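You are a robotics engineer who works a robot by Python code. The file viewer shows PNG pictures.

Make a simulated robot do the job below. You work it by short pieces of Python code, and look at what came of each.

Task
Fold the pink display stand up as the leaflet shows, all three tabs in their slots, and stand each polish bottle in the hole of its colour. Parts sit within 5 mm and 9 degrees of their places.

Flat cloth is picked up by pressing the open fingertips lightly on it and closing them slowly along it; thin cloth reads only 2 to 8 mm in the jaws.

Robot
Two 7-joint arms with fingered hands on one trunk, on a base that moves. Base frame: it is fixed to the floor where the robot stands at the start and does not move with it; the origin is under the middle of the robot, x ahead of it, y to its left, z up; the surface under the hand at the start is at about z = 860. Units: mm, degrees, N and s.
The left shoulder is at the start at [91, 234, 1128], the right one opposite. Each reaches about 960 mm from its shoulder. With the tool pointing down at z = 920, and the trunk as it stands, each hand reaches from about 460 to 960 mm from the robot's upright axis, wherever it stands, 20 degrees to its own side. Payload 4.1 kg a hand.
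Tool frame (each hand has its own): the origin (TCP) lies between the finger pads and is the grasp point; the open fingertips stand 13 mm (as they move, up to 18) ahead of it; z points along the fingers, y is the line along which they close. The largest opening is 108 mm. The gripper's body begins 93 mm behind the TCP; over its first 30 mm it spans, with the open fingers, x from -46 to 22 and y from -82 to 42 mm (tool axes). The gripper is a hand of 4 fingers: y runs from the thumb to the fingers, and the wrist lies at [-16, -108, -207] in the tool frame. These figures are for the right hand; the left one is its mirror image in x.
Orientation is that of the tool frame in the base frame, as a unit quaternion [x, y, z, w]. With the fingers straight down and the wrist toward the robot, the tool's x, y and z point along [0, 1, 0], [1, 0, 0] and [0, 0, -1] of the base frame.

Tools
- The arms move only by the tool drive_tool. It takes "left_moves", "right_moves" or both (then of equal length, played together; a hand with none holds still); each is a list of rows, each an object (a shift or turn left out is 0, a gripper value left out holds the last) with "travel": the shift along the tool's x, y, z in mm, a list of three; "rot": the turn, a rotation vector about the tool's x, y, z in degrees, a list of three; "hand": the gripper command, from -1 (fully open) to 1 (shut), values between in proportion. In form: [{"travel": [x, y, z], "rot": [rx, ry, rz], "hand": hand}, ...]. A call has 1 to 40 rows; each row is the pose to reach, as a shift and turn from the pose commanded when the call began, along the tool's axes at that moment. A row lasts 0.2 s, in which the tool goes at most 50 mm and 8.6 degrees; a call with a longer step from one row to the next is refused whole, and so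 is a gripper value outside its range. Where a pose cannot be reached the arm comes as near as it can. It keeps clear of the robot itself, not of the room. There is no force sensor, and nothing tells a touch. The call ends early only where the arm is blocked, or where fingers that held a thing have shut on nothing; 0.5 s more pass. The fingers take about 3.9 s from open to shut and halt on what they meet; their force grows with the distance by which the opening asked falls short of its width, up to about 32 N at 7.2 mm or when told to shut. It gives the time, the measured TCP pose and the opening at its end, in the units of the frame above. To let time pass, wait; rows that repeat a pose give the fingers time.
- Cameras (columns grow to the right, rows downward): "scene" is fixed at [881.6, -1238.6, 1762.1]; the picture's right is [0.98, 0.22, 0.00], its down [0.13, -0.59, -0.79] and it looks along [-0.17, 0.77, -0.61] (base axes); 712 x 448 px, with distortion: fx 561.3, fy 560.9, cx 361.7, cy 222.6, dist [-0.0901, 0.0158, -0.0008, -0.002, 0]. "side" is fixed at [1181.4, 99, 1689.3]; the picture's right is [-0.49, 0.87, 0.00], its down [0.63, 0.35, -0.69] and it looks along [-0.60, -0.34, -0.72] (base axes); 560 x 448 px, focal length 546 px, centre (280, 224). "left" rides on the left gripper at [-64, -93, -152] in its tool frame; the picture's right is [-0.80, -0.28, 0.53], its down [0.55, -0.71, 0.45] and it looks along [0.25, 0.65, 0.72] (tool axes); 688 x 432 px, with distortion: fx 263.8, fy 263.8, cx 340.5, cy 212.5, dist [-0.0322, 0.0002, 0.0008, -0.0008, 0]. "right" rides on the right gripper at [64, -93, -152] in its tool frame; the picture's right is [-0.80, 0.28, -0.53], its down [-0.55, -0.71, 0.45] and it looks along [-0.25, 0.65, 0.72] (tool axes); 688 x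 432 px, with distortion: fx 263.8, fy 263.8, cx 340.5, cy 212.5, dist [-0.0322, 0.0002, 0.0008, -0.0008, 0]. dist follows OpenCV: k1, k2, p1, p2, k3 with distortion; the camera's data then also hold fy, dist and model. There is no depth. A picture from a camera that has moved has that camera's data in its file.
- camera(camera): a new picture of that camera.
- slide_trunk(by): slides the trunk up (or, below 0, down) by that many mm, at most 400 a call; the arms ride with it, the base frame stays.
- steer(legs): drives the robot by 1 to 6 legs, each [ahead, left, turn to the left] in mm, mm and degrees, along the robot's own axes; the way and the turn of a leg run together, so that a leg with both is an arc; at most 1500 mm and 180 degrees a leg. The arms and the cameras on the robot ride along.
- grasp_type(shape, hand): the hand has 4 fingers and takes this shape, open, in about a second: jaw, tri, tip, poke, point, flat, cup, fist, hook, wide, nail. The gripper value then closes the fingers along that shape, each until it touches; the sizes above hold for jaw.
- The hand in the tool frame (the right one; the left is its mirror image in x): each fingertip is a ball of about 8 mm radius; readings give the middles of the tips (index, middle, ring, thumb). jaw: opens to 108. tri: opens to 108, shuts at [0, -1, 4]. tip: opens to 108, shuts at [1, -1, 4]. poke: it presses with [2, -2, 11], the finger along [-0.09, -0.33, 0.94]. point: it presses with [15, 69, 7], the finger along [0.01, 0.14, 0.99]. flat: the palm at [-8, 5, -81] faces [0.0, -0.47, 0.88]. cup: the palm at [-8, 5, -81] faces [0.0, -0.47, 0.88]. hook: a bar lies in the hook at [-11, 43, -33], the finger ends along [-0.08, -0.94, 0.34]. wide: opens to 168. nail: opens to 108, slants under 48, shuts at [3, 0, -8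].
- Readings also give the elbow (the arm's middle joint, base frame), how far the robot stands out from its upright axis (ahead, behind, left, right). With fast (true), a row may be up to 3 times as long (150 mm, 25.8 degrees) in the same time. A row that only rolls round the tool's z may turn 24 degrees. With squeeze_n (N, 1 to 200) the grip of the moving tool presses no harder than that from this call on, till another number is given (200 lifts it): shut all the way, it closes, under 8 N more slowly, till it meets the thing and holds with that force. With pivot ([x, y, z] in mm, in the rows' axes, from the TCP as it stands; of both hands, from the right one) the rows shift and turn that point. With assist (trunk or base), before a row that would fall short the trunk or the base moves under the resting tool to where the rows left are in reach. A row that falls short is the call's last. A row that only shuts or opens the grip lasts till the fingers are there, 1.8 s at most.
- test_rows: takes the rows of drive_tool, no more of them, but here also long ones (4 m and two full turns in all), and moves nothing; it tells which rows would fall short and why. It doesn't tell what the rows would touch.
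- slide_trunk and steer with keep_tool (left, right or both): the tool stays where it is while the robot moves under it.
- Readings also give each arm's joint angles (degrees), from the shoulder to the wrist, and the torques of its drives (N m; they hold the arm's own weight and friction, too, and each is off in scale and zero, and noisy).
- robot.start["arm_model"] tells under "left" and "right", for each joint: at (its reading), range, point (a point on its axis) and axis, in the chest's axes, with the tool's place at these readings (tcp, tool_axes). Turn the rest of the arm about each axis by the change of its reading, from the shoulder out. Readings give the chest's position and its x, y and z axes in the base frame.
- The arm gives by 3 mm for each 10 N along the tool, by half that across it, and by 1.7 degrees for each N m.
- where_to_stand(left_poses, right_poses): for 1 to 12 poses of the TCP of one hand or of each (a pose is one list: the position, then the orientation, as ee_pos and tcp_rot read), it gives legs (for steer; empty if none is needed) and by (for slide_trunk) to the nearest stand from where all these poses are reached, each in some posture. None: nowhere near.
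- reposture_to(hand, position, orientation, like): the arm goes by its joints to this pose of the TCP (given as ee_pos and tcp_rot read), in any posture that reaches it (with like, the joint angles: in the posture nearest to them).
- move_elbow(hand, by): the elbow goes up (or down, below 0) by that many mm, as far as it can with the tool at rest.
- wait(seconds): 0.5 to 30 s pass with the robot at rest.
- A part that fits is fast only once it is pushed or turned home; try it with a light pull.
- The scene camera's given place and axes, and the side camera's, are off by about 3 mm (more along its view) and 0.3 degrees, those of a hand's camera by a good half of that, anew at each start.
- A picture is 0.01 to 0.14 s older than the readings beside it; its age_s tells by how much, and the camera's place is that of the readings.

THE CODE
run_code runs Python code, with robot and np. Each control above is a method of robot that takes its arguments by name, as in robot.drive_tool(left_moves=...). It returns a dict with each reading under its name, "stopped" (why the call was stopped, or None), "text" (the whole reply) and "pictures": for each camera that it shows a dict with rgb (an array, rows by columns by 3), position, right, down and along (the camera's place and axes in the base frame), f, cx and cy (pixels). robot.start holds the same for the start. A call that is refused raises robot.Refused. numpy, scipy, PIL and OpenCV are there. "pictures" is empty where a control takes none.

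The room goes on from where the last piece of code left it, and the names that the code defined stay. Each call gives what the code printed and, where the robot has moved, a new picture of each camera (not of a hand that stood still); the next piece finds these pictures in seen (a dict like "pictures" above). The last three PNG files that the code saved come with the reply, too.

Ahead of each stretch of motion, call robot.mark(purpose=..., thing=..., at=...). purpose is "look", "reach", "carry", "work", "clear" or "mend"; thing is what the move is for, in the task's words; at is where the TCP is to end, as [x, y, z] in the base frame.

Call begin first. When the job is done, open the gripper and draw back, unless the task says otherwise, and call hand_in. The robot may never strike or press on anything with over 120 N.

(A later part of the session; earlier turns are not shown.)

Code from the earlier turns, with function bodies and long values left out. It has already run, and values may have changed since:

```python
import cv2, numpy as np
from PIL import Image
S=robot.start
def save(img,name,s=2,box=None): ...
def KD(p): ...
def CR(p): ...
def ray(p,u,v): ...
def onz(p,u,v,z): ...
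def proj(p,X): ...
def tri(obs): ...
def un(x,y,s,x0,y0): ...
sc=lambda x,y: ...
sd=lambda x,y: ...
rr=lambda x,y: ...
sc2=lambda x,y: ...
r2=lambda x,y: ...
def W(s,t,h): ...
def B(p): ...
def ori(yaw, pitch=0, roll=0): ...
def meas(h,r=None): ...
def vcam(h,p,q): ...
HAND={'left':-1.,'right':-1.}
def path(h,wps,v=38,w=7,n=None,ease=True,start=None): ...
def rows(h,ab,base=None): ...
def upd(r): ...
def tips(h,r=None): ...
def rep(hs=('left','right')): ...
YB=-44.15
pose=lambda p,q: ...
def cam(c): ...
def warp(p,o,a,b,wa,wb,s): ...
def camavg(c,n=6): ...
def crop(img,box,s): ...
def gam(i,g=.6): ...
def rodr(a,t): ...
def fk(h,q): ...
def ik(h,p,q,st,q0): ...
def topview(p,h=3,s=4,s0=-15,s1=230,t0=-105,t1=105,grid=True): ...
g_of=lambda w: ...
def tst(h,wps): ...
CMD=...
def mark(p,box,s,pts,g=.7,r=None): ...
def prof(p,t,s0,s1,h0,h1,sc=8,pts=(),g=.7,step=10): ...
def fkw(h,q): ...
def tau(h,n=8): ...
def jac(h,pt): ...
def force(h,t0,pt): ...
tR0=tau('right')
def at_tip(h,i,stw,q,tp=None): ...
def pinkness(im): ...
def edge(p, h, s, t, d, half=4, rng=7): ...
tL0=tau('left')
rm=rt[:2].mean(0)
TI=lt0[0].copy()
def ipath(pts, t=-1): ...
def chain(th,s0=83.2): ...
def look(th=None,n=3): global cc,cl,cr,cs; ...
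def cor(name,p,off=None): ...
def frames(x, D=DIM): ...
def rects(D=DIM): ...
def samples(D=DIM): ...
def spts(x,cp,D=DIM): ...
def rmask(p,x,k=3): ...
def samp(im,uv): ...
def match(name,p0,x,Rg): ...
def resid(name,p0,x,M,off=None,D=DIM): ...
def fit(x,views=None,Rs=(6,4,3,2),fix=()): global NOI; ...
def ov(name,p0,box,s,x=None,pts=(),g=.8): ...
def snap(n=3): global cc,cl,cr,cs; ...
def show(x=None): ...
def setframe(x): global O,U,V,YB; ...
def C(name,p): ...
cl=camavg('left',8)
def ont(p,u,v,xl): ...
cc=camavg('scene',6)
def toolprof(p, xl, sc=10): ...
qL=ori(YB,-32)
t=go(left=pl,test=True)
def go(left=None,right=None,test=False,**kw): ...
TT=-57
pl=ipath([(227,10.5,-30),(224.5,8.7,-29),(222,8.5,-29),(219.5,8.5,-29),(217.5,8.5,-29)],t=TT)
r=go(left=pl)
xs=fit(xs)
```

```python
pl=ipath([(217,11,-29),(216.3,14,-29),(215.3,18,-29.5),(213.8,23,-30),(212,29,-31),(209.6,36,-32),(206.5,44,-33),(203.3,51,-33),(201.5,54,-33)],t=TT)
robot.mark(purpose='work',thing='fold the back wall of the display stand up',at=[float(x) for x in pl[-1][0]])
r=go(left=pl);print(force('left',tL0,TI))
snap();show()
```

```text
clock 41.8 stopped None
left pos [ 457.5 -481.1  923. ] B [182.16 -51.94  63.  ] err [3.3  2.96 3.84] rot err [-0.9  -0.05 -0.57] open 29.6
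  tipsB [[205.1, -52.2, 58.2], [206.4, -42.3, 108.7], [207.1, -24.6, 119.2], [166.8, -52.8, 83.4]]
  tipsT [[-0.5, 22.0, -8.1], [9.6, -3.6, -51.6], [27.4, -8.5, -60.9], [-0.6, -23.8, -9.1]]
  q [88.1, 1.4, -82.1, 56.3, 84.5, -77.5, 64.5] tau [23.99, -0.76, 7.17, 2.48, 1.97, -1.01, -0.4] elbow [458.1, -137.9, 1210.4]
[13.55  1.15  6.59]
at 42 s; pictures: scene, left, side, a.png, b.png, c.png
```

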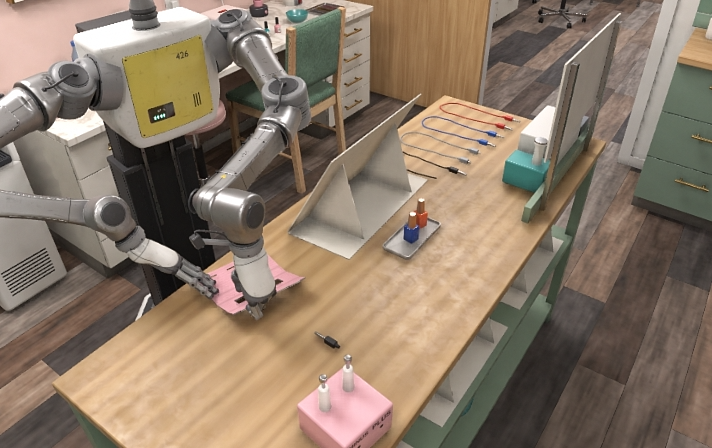

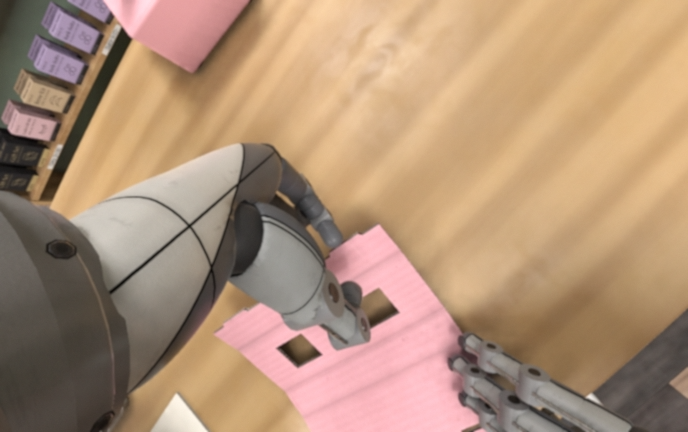

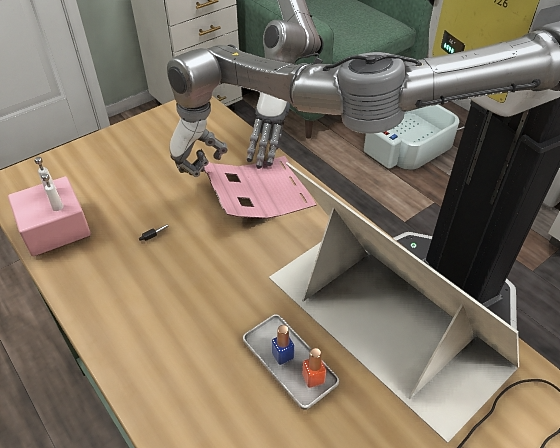

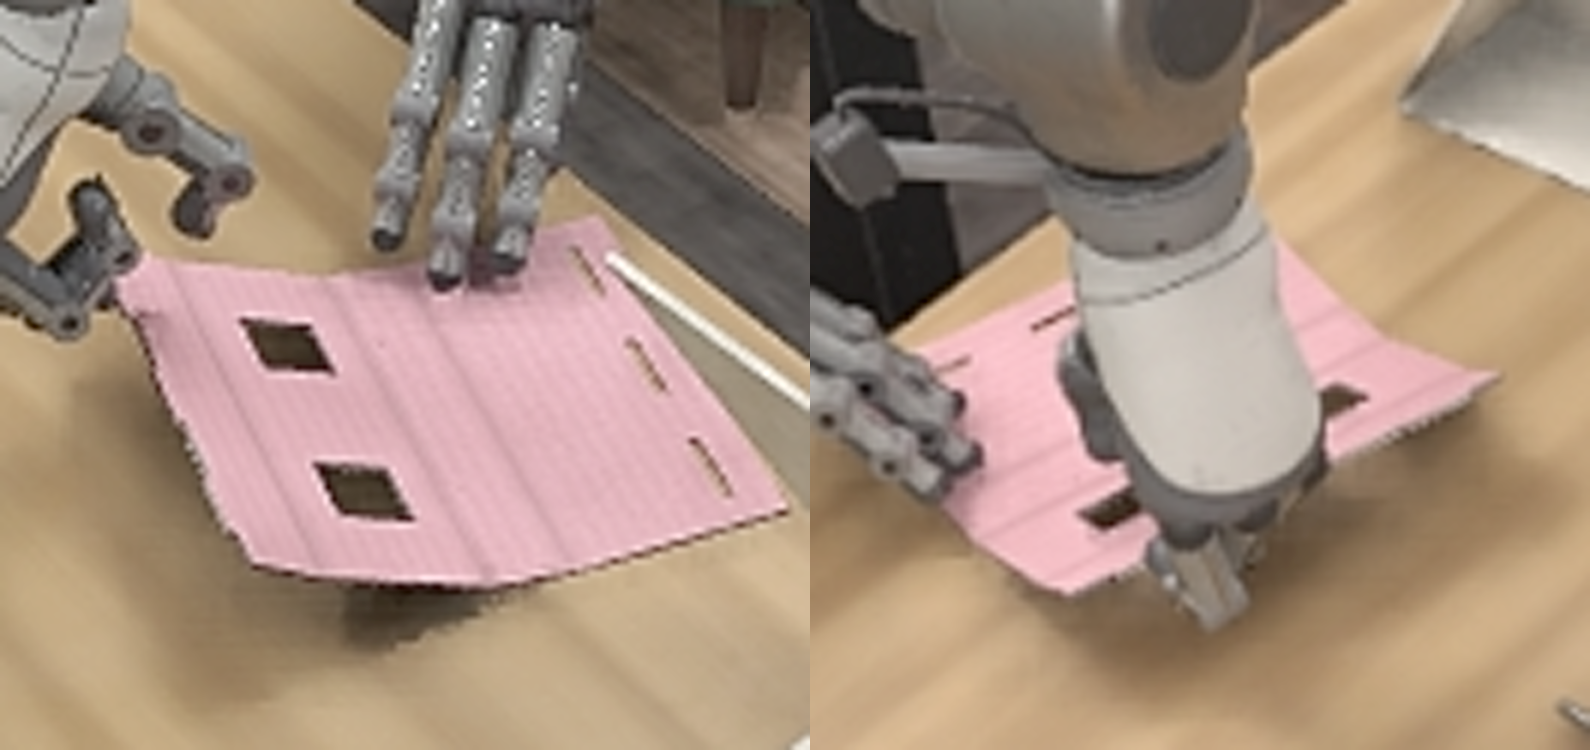

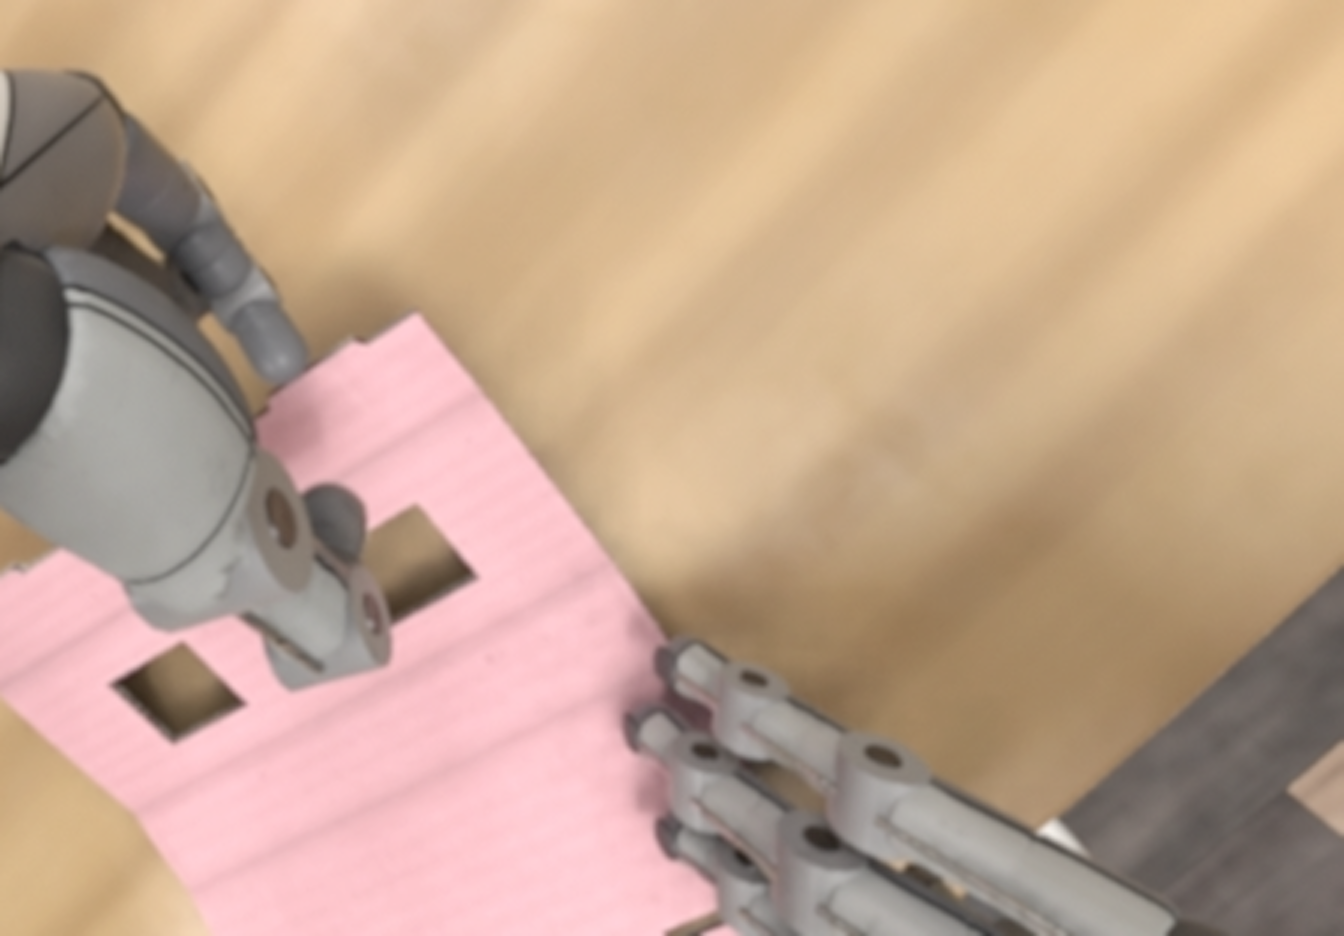

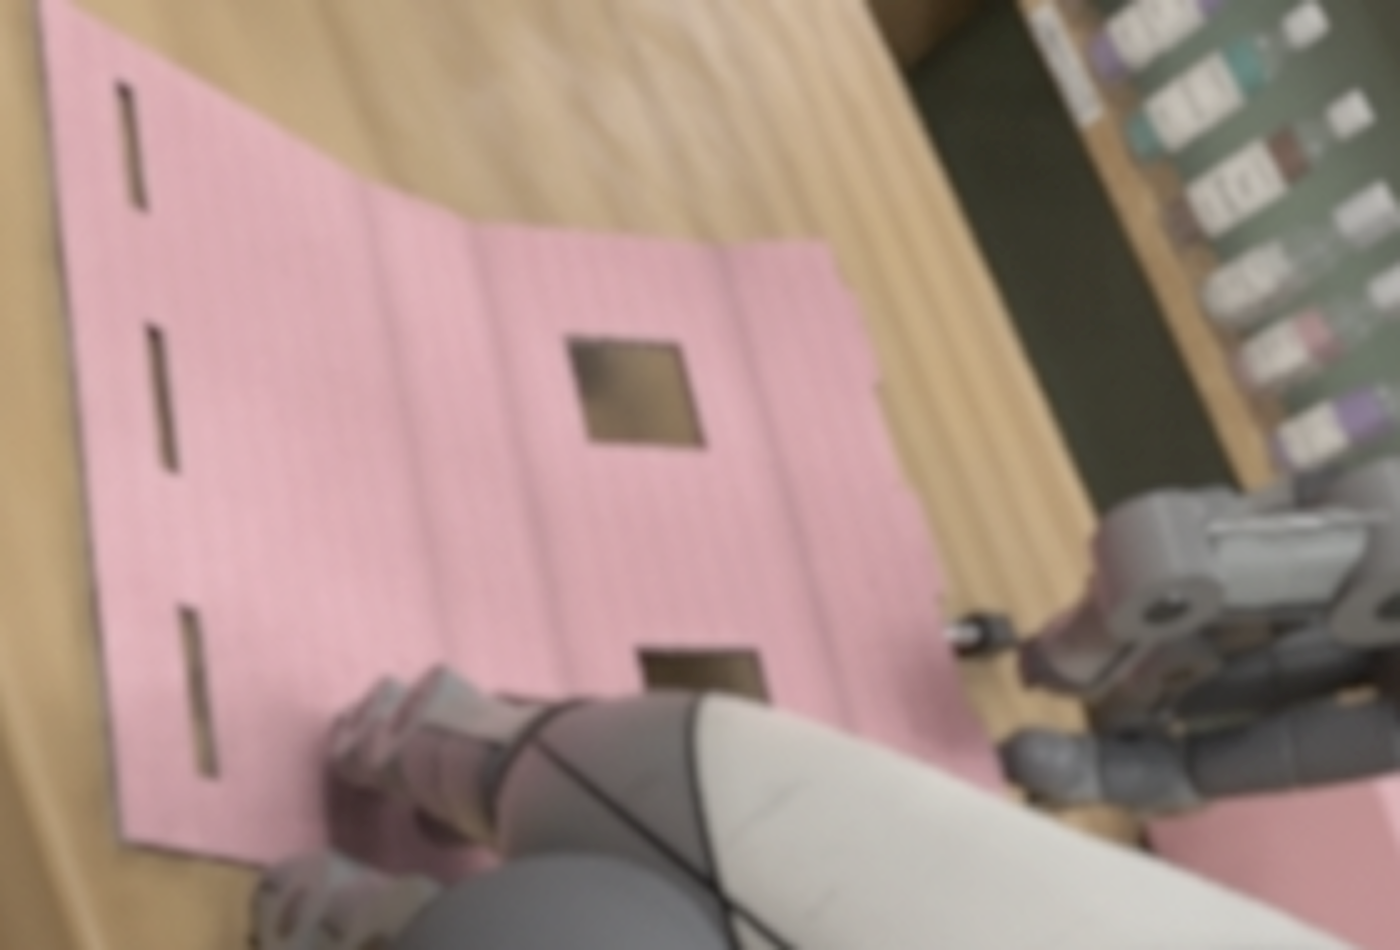

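```python
xs=fit(np.r_[xs[:3]+[-5,2,2],4,24,9]);show(xs);setframe(xs);rep()
print(force('right',tR0,rm),force('left',tL0,TI))
```

```text
fit [ 343.77 -321.44  -38.66    7.93   16.78    7.02] [(93, 0.29), (135, 0.51), (107, 0.54), (96, 0.72)] noise [ 0.04  0.98  0.72  0.02 -0.09 -0.01  1.12 -1.61  0.99 -0.05 -0.02  0.02]
  chain [[-7.6, -2.6, 1.2], [75.6, -0.7, 1.2], [107.8, 0.0, 5.7], [167.6, 1.4, 33.2], [196.0, 2.0, 50.8]]
clock 41.8 stopped None
left pos [ 457.5 -481.1  923. ] B [188.55 -53.62  63.  ] err [3.36 2.88 3.84] rot err [-0.9  -0.05 -0.57] open 29.6
  tipsB [[211.5, -54.4, 58.2], [213.0, -44.6, 108.7], [214.1, -26.8, 119.2], [173.2, -54.1, 83.4]]
  tipsT [[-0.5, 22.0, -8.1], [9.6, -3.6, -51.6], [27.4, -8.5, -60.9], [-0.6, -23.8, -9.1]]
  q [88.1, 1.4, -82.1, 56.3, 84.5, -77.5, 64.5] tau [23.99, -0.76, 7.17, 2.48, 1.97, -1.01, -0.4] elbow [458.1, -137.9, 1210.4]
right pos [ 242.3 -449.   864.5] B [   0.46 -163.      4.5 ] err [1.22 3.02 7.83] rot err [-3.46 -0.43 -0.56] open 0.0
  tipsB [[47.9, -65.4, 12.3], [72.0, -73.3, 8.9], [88.4, -90.4, 18.2], [19.4, -106.7, 24.5]]
  tipsT [[13.3, 104.9, -25.5], [-10.6, 112.5, -20.4], [-34.6, 106.4, -26.1], [12.9, 53.5, -30.1]]
  q [54.0, 83.2, -97.3, 140.3, 23.1, -41.6, 46.5] tau [7.89, 11.62, 0.96, -0.71, 0.74, -1.84, 0.3] elbow [-92.2, -617.5, 1240.5]
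[-4.06  1.35 14.98] [13.58  0.84  6.59]
at 42 s; pictures: a.png, b.png, c.png
```

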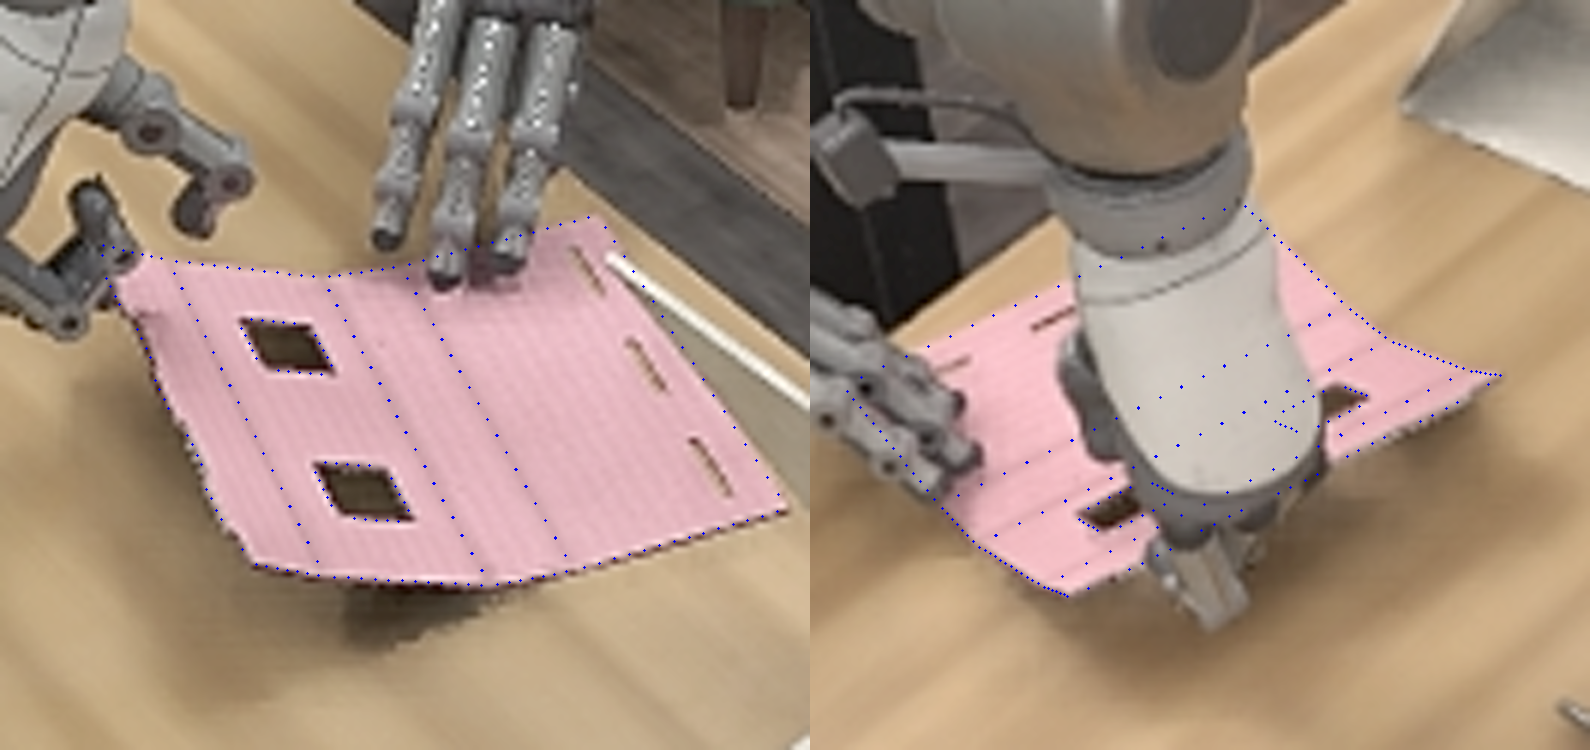

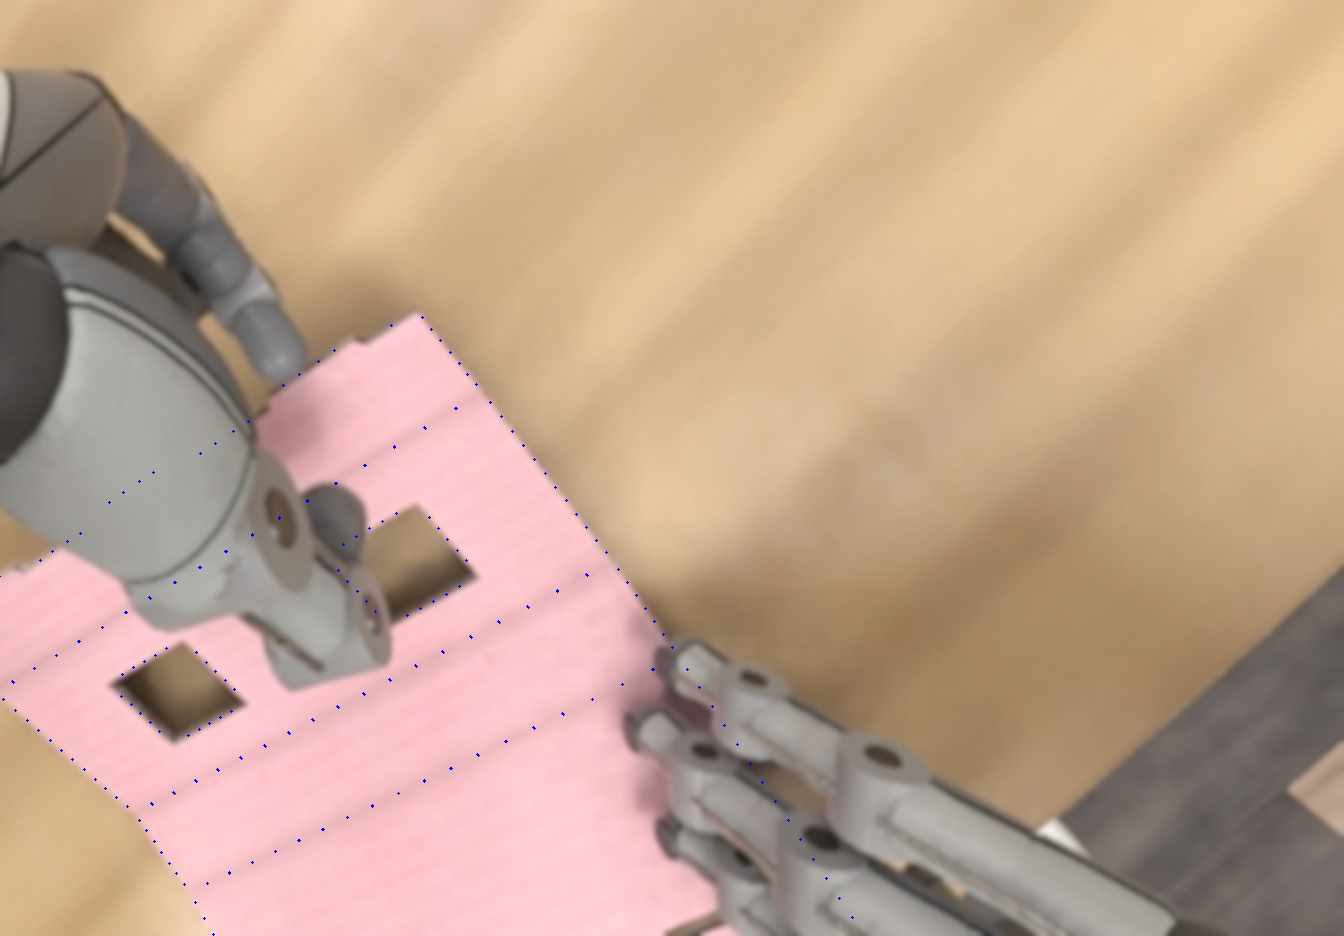

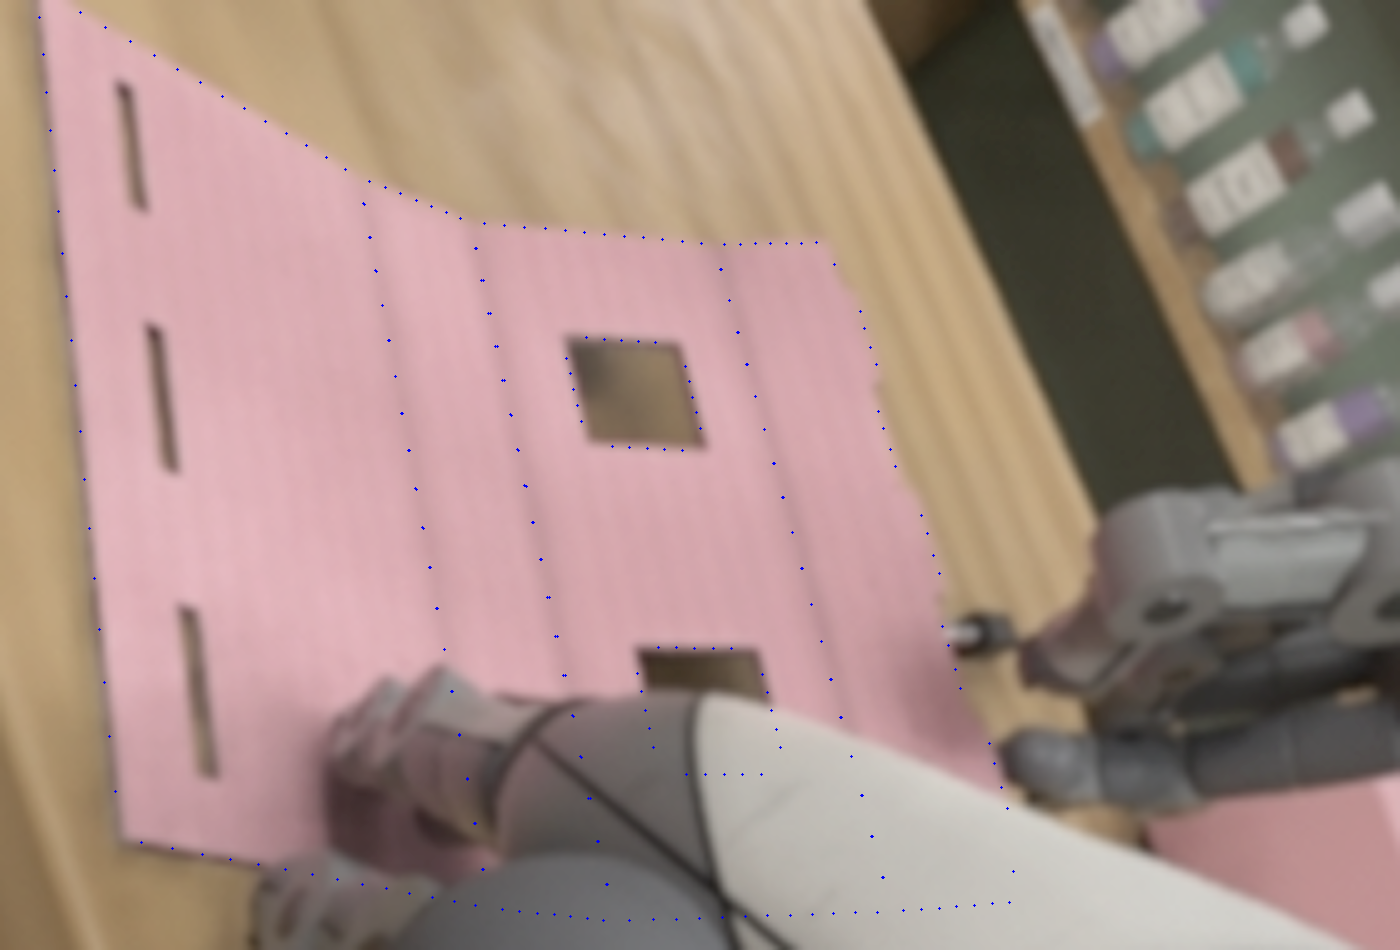

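```python
LS=(32.5,65.8,33.5)
def chain(th):
    p=np.array([83.2,1.25]);o=[p];a=0
    for t_,l in zip(th,LS):
        a+=np.radians(t_);p=p+l*np.array([np.cos(a),np.sin(a)]);o.append(p)
    return np.array(o)
def rot2(v,d):
    a=np.radians(d);return np.array([v[0]*np.cos(a)-v[1]*np.sin(a),v[0]*np.sin(a)+v[1]*np.cos(a)])
print(B(CMD['left'][0]+CMD['left'][1].apply(TI)),chain(xs[3:])[-1])
pts=[]
for th,pt,give in[((10.5,19,7),-33,4.8),((14,22,7),-32,4.3),((17,26,7),-30,3.8),((19.5,31,7),-27,3.2),((21.5,36,7),-24,2.7),((23.5,41,7),-21,2.3),((25.5,46,7),-18,2),((27,50,7),-16,2),((28,52,7),-15,2)]:
    c=chain(th)[-1]+rot2((7.9,7.4),pt+33)-rot2((give,0),47);pts.append((c[0],c[1],pt))
print(np.array(pts))
pl=ipath(pts,t=-59)
robot.mark(purpose='work',thing='fold the back wall of the display stand up',at=[float(x) for x in pl[-1][0]])
r=go(left=pl);print(force('left',tL0,TI));rep(['right'])
snap();xs=fit(np.r_[xs[:3],26,54,7]);show(xs)
```

```text
[207.78 -59.12  54.  ] [203.66  50.85]
[[203.98  63.39 -33.  ]
 [197.31  75.03 -32.  ]
 [188.85  86.31 -30.  ]
 [178.59  96.97 -27.  ]
 [168.02 105.46 -24.  ]
 [156.58 112.57 -21.  ]
 [144.44 118.2  -18.  ]
 [134.49 121.36 -16.  ]
 [128.94 122.78 -15.  ]]
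clock 44.1 stopped None
left pos [ 388.9 -429.4  981.6] B [102.69 -56.11 121.6 ] err [-3.12  0.79  0.91] rot err [ 0.01  0.27 -0.48] open 30.2
  tipsB [[127.4, -57.0, 122.8], [112.5, -46.8, 172.4], [110.1, -29.1, 182.8], [82.1, -57.0, 136.5]]
  tipsT [[-1.1, 23.5, -7.6], [9.6, -3.6, -51.6], [27.4, -8.5, -60.9], [-0.6, -23.8, -9.1]]
  q [93.6, 15.3, -87.0, 99.6, 68.1, -78.9, 100.3] tau [25.85, 6.68, 11.08, -2.42, -1.54, -0.12, -0.08] elbow [517.4, -83.5, 1267.6]
[-0.9  -1.07 -0.  ]
clock 44.1 stopped None
right pos [ 240.2 -449.2  863.2] B [  -1.05 -164.47    3.2 ] err [-0.3   1.56  6.53] rot err [-3.06 -0.27 -0.43] open 0.0
  tipsB [[46.8, -67.0, 10.3], [73.6, -73.2, 7.2], [87.2, -92.1, 16.1], [18.2, -108.1, 22.9]]
  tipsT [[13.3, 104.9, -25.5], [-11.9, 115.4, -21.1], [-34.6, 106.4, -26.1], [12.9, 53.5, -30.1]]
  q [54.5, 83.3, -97.4, 140.4, 24.0, -41.9, 46.3] tau [8.28, 10.87, 2.23, -0.08, 0.49, -1.42, 0.36] elbow [-94.6, -619.6, 1241.0]
fit [ 345.39 -322.47  -39.01   -7.43   65.78    7.98] [(39, 1.59), (57, 0.45), (43, 0.84), (50, 0.8)] noise [ 0.16  0.05  0.4  -0.04 -0.07  0.06  0.93 -0.15  0.27  0.07 -0.08 -0.03]
  chain [[1.9, 0.2, 1.2], [85.1, -0.3, 1.2], [117.3, -0.5, -3.0], [151.9, -0.7, 53.1], [165.3, -0.8, 83.7]]
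at 44 s; pictures: scene, left, side, a.png, b.png, c.png
```

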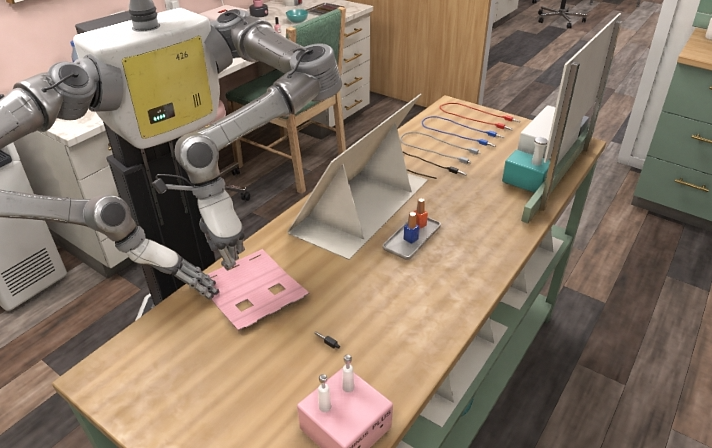

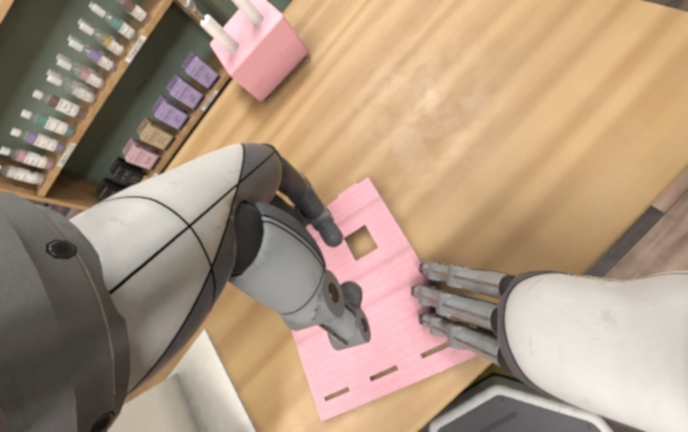

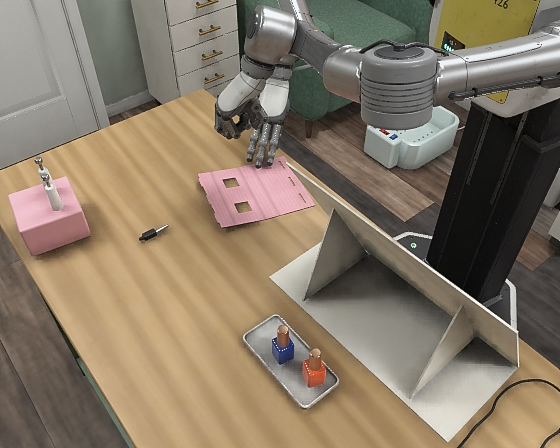

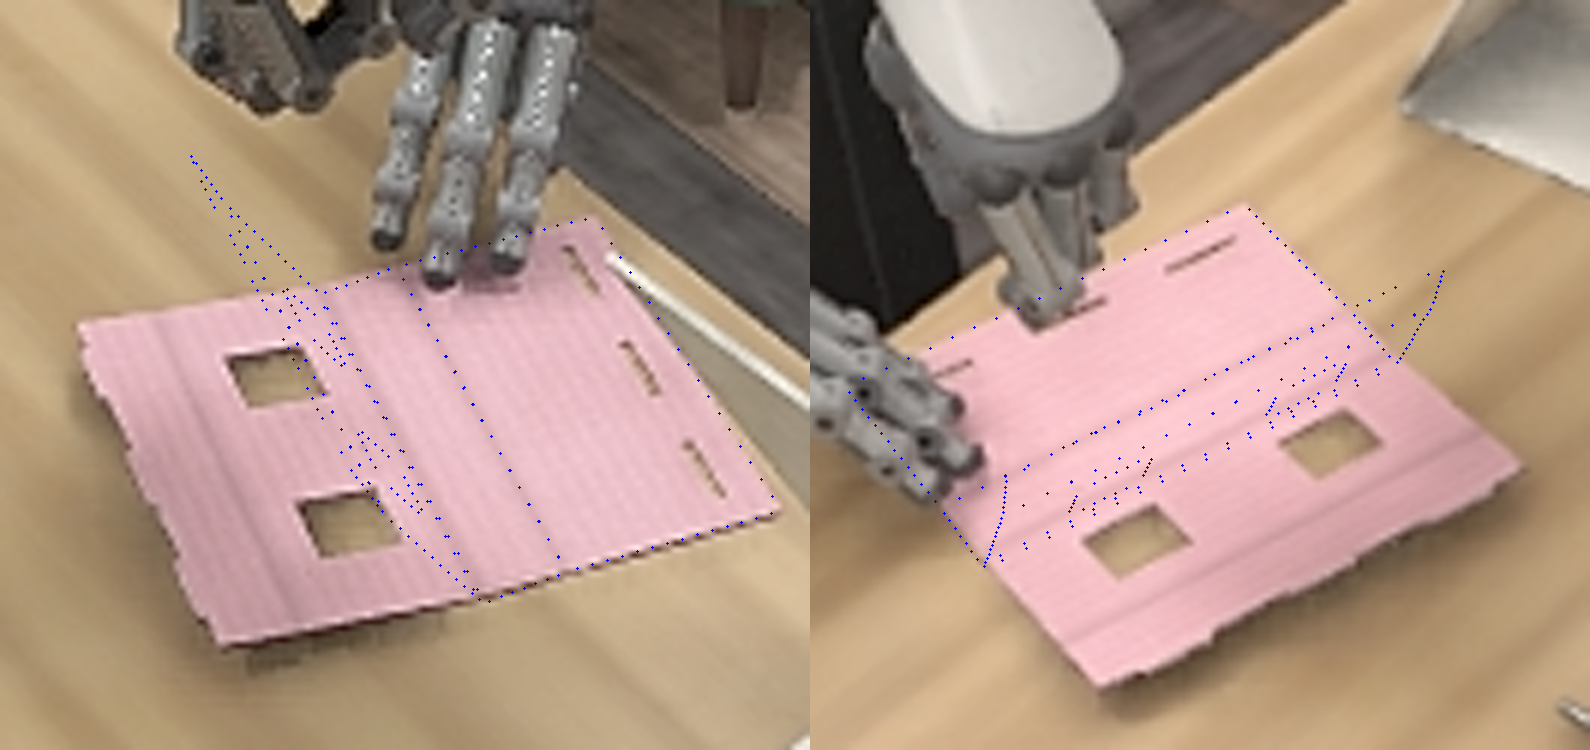

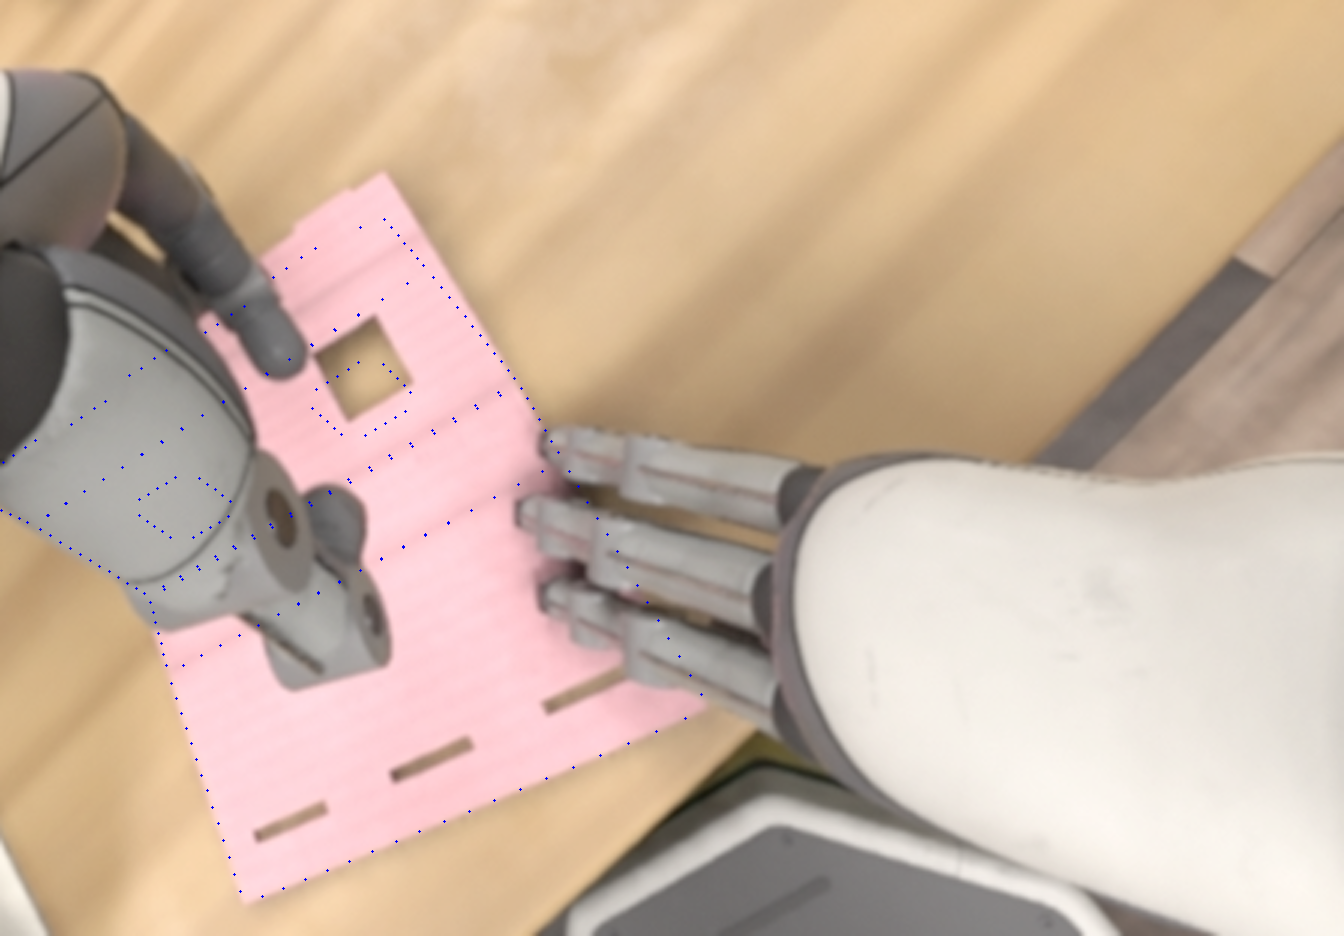

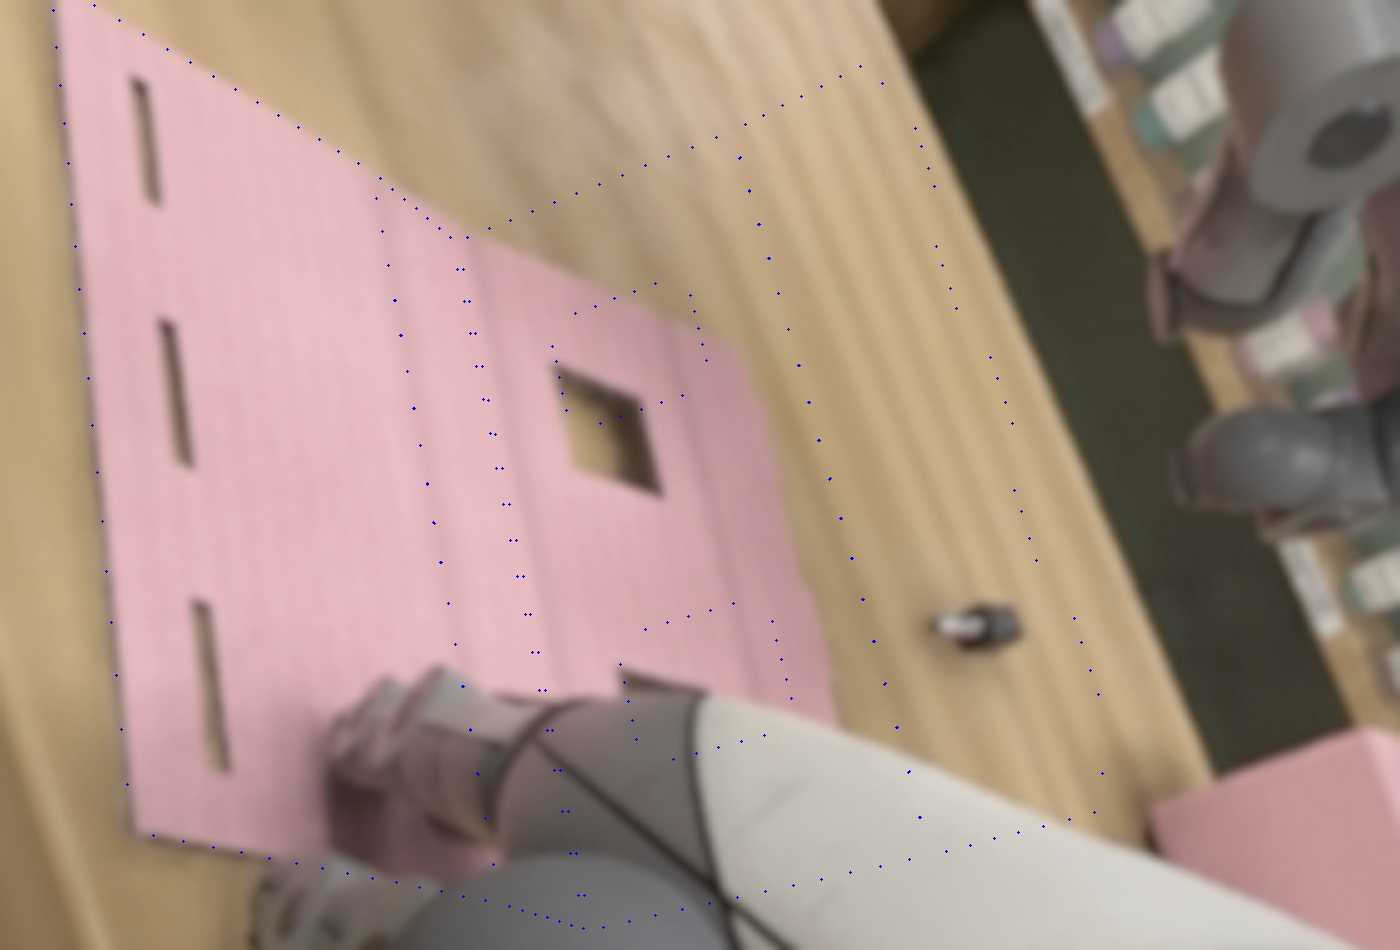

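```python
xs=fit(np.r_[xs[:3],0,7,0]);show(xs);setframe(xs);print(B(tips('right')))
```

```text
fit [ 345.51 -322.35  -39.03    0.11    6.3     0.93] [(139, 0.18), (150, 0.29), (90, 0.46), (88, 0.2)] noise [ 0.19  0.01  0.35 -0.03 -0.05  0.03  1.01 -0.23  0.4   0.02 -0.03 -0.05]
  chain [[1.9, 0.4, 1.2], [85.1, -0.2, 1.2], [117.6, -0.4, 1.3], [183.0, -0.8, 8.6], [216.2, -1.0, 12.9]]
[[  45.29  -67.12   10.3 ]
 [  72.1   -73.15    7.18]
 [  85.9   -91.91   16.06]
 [  16.96 -108.38   22.9 ]]
at 44 s; pictures: a.png, b.png, c.png
```

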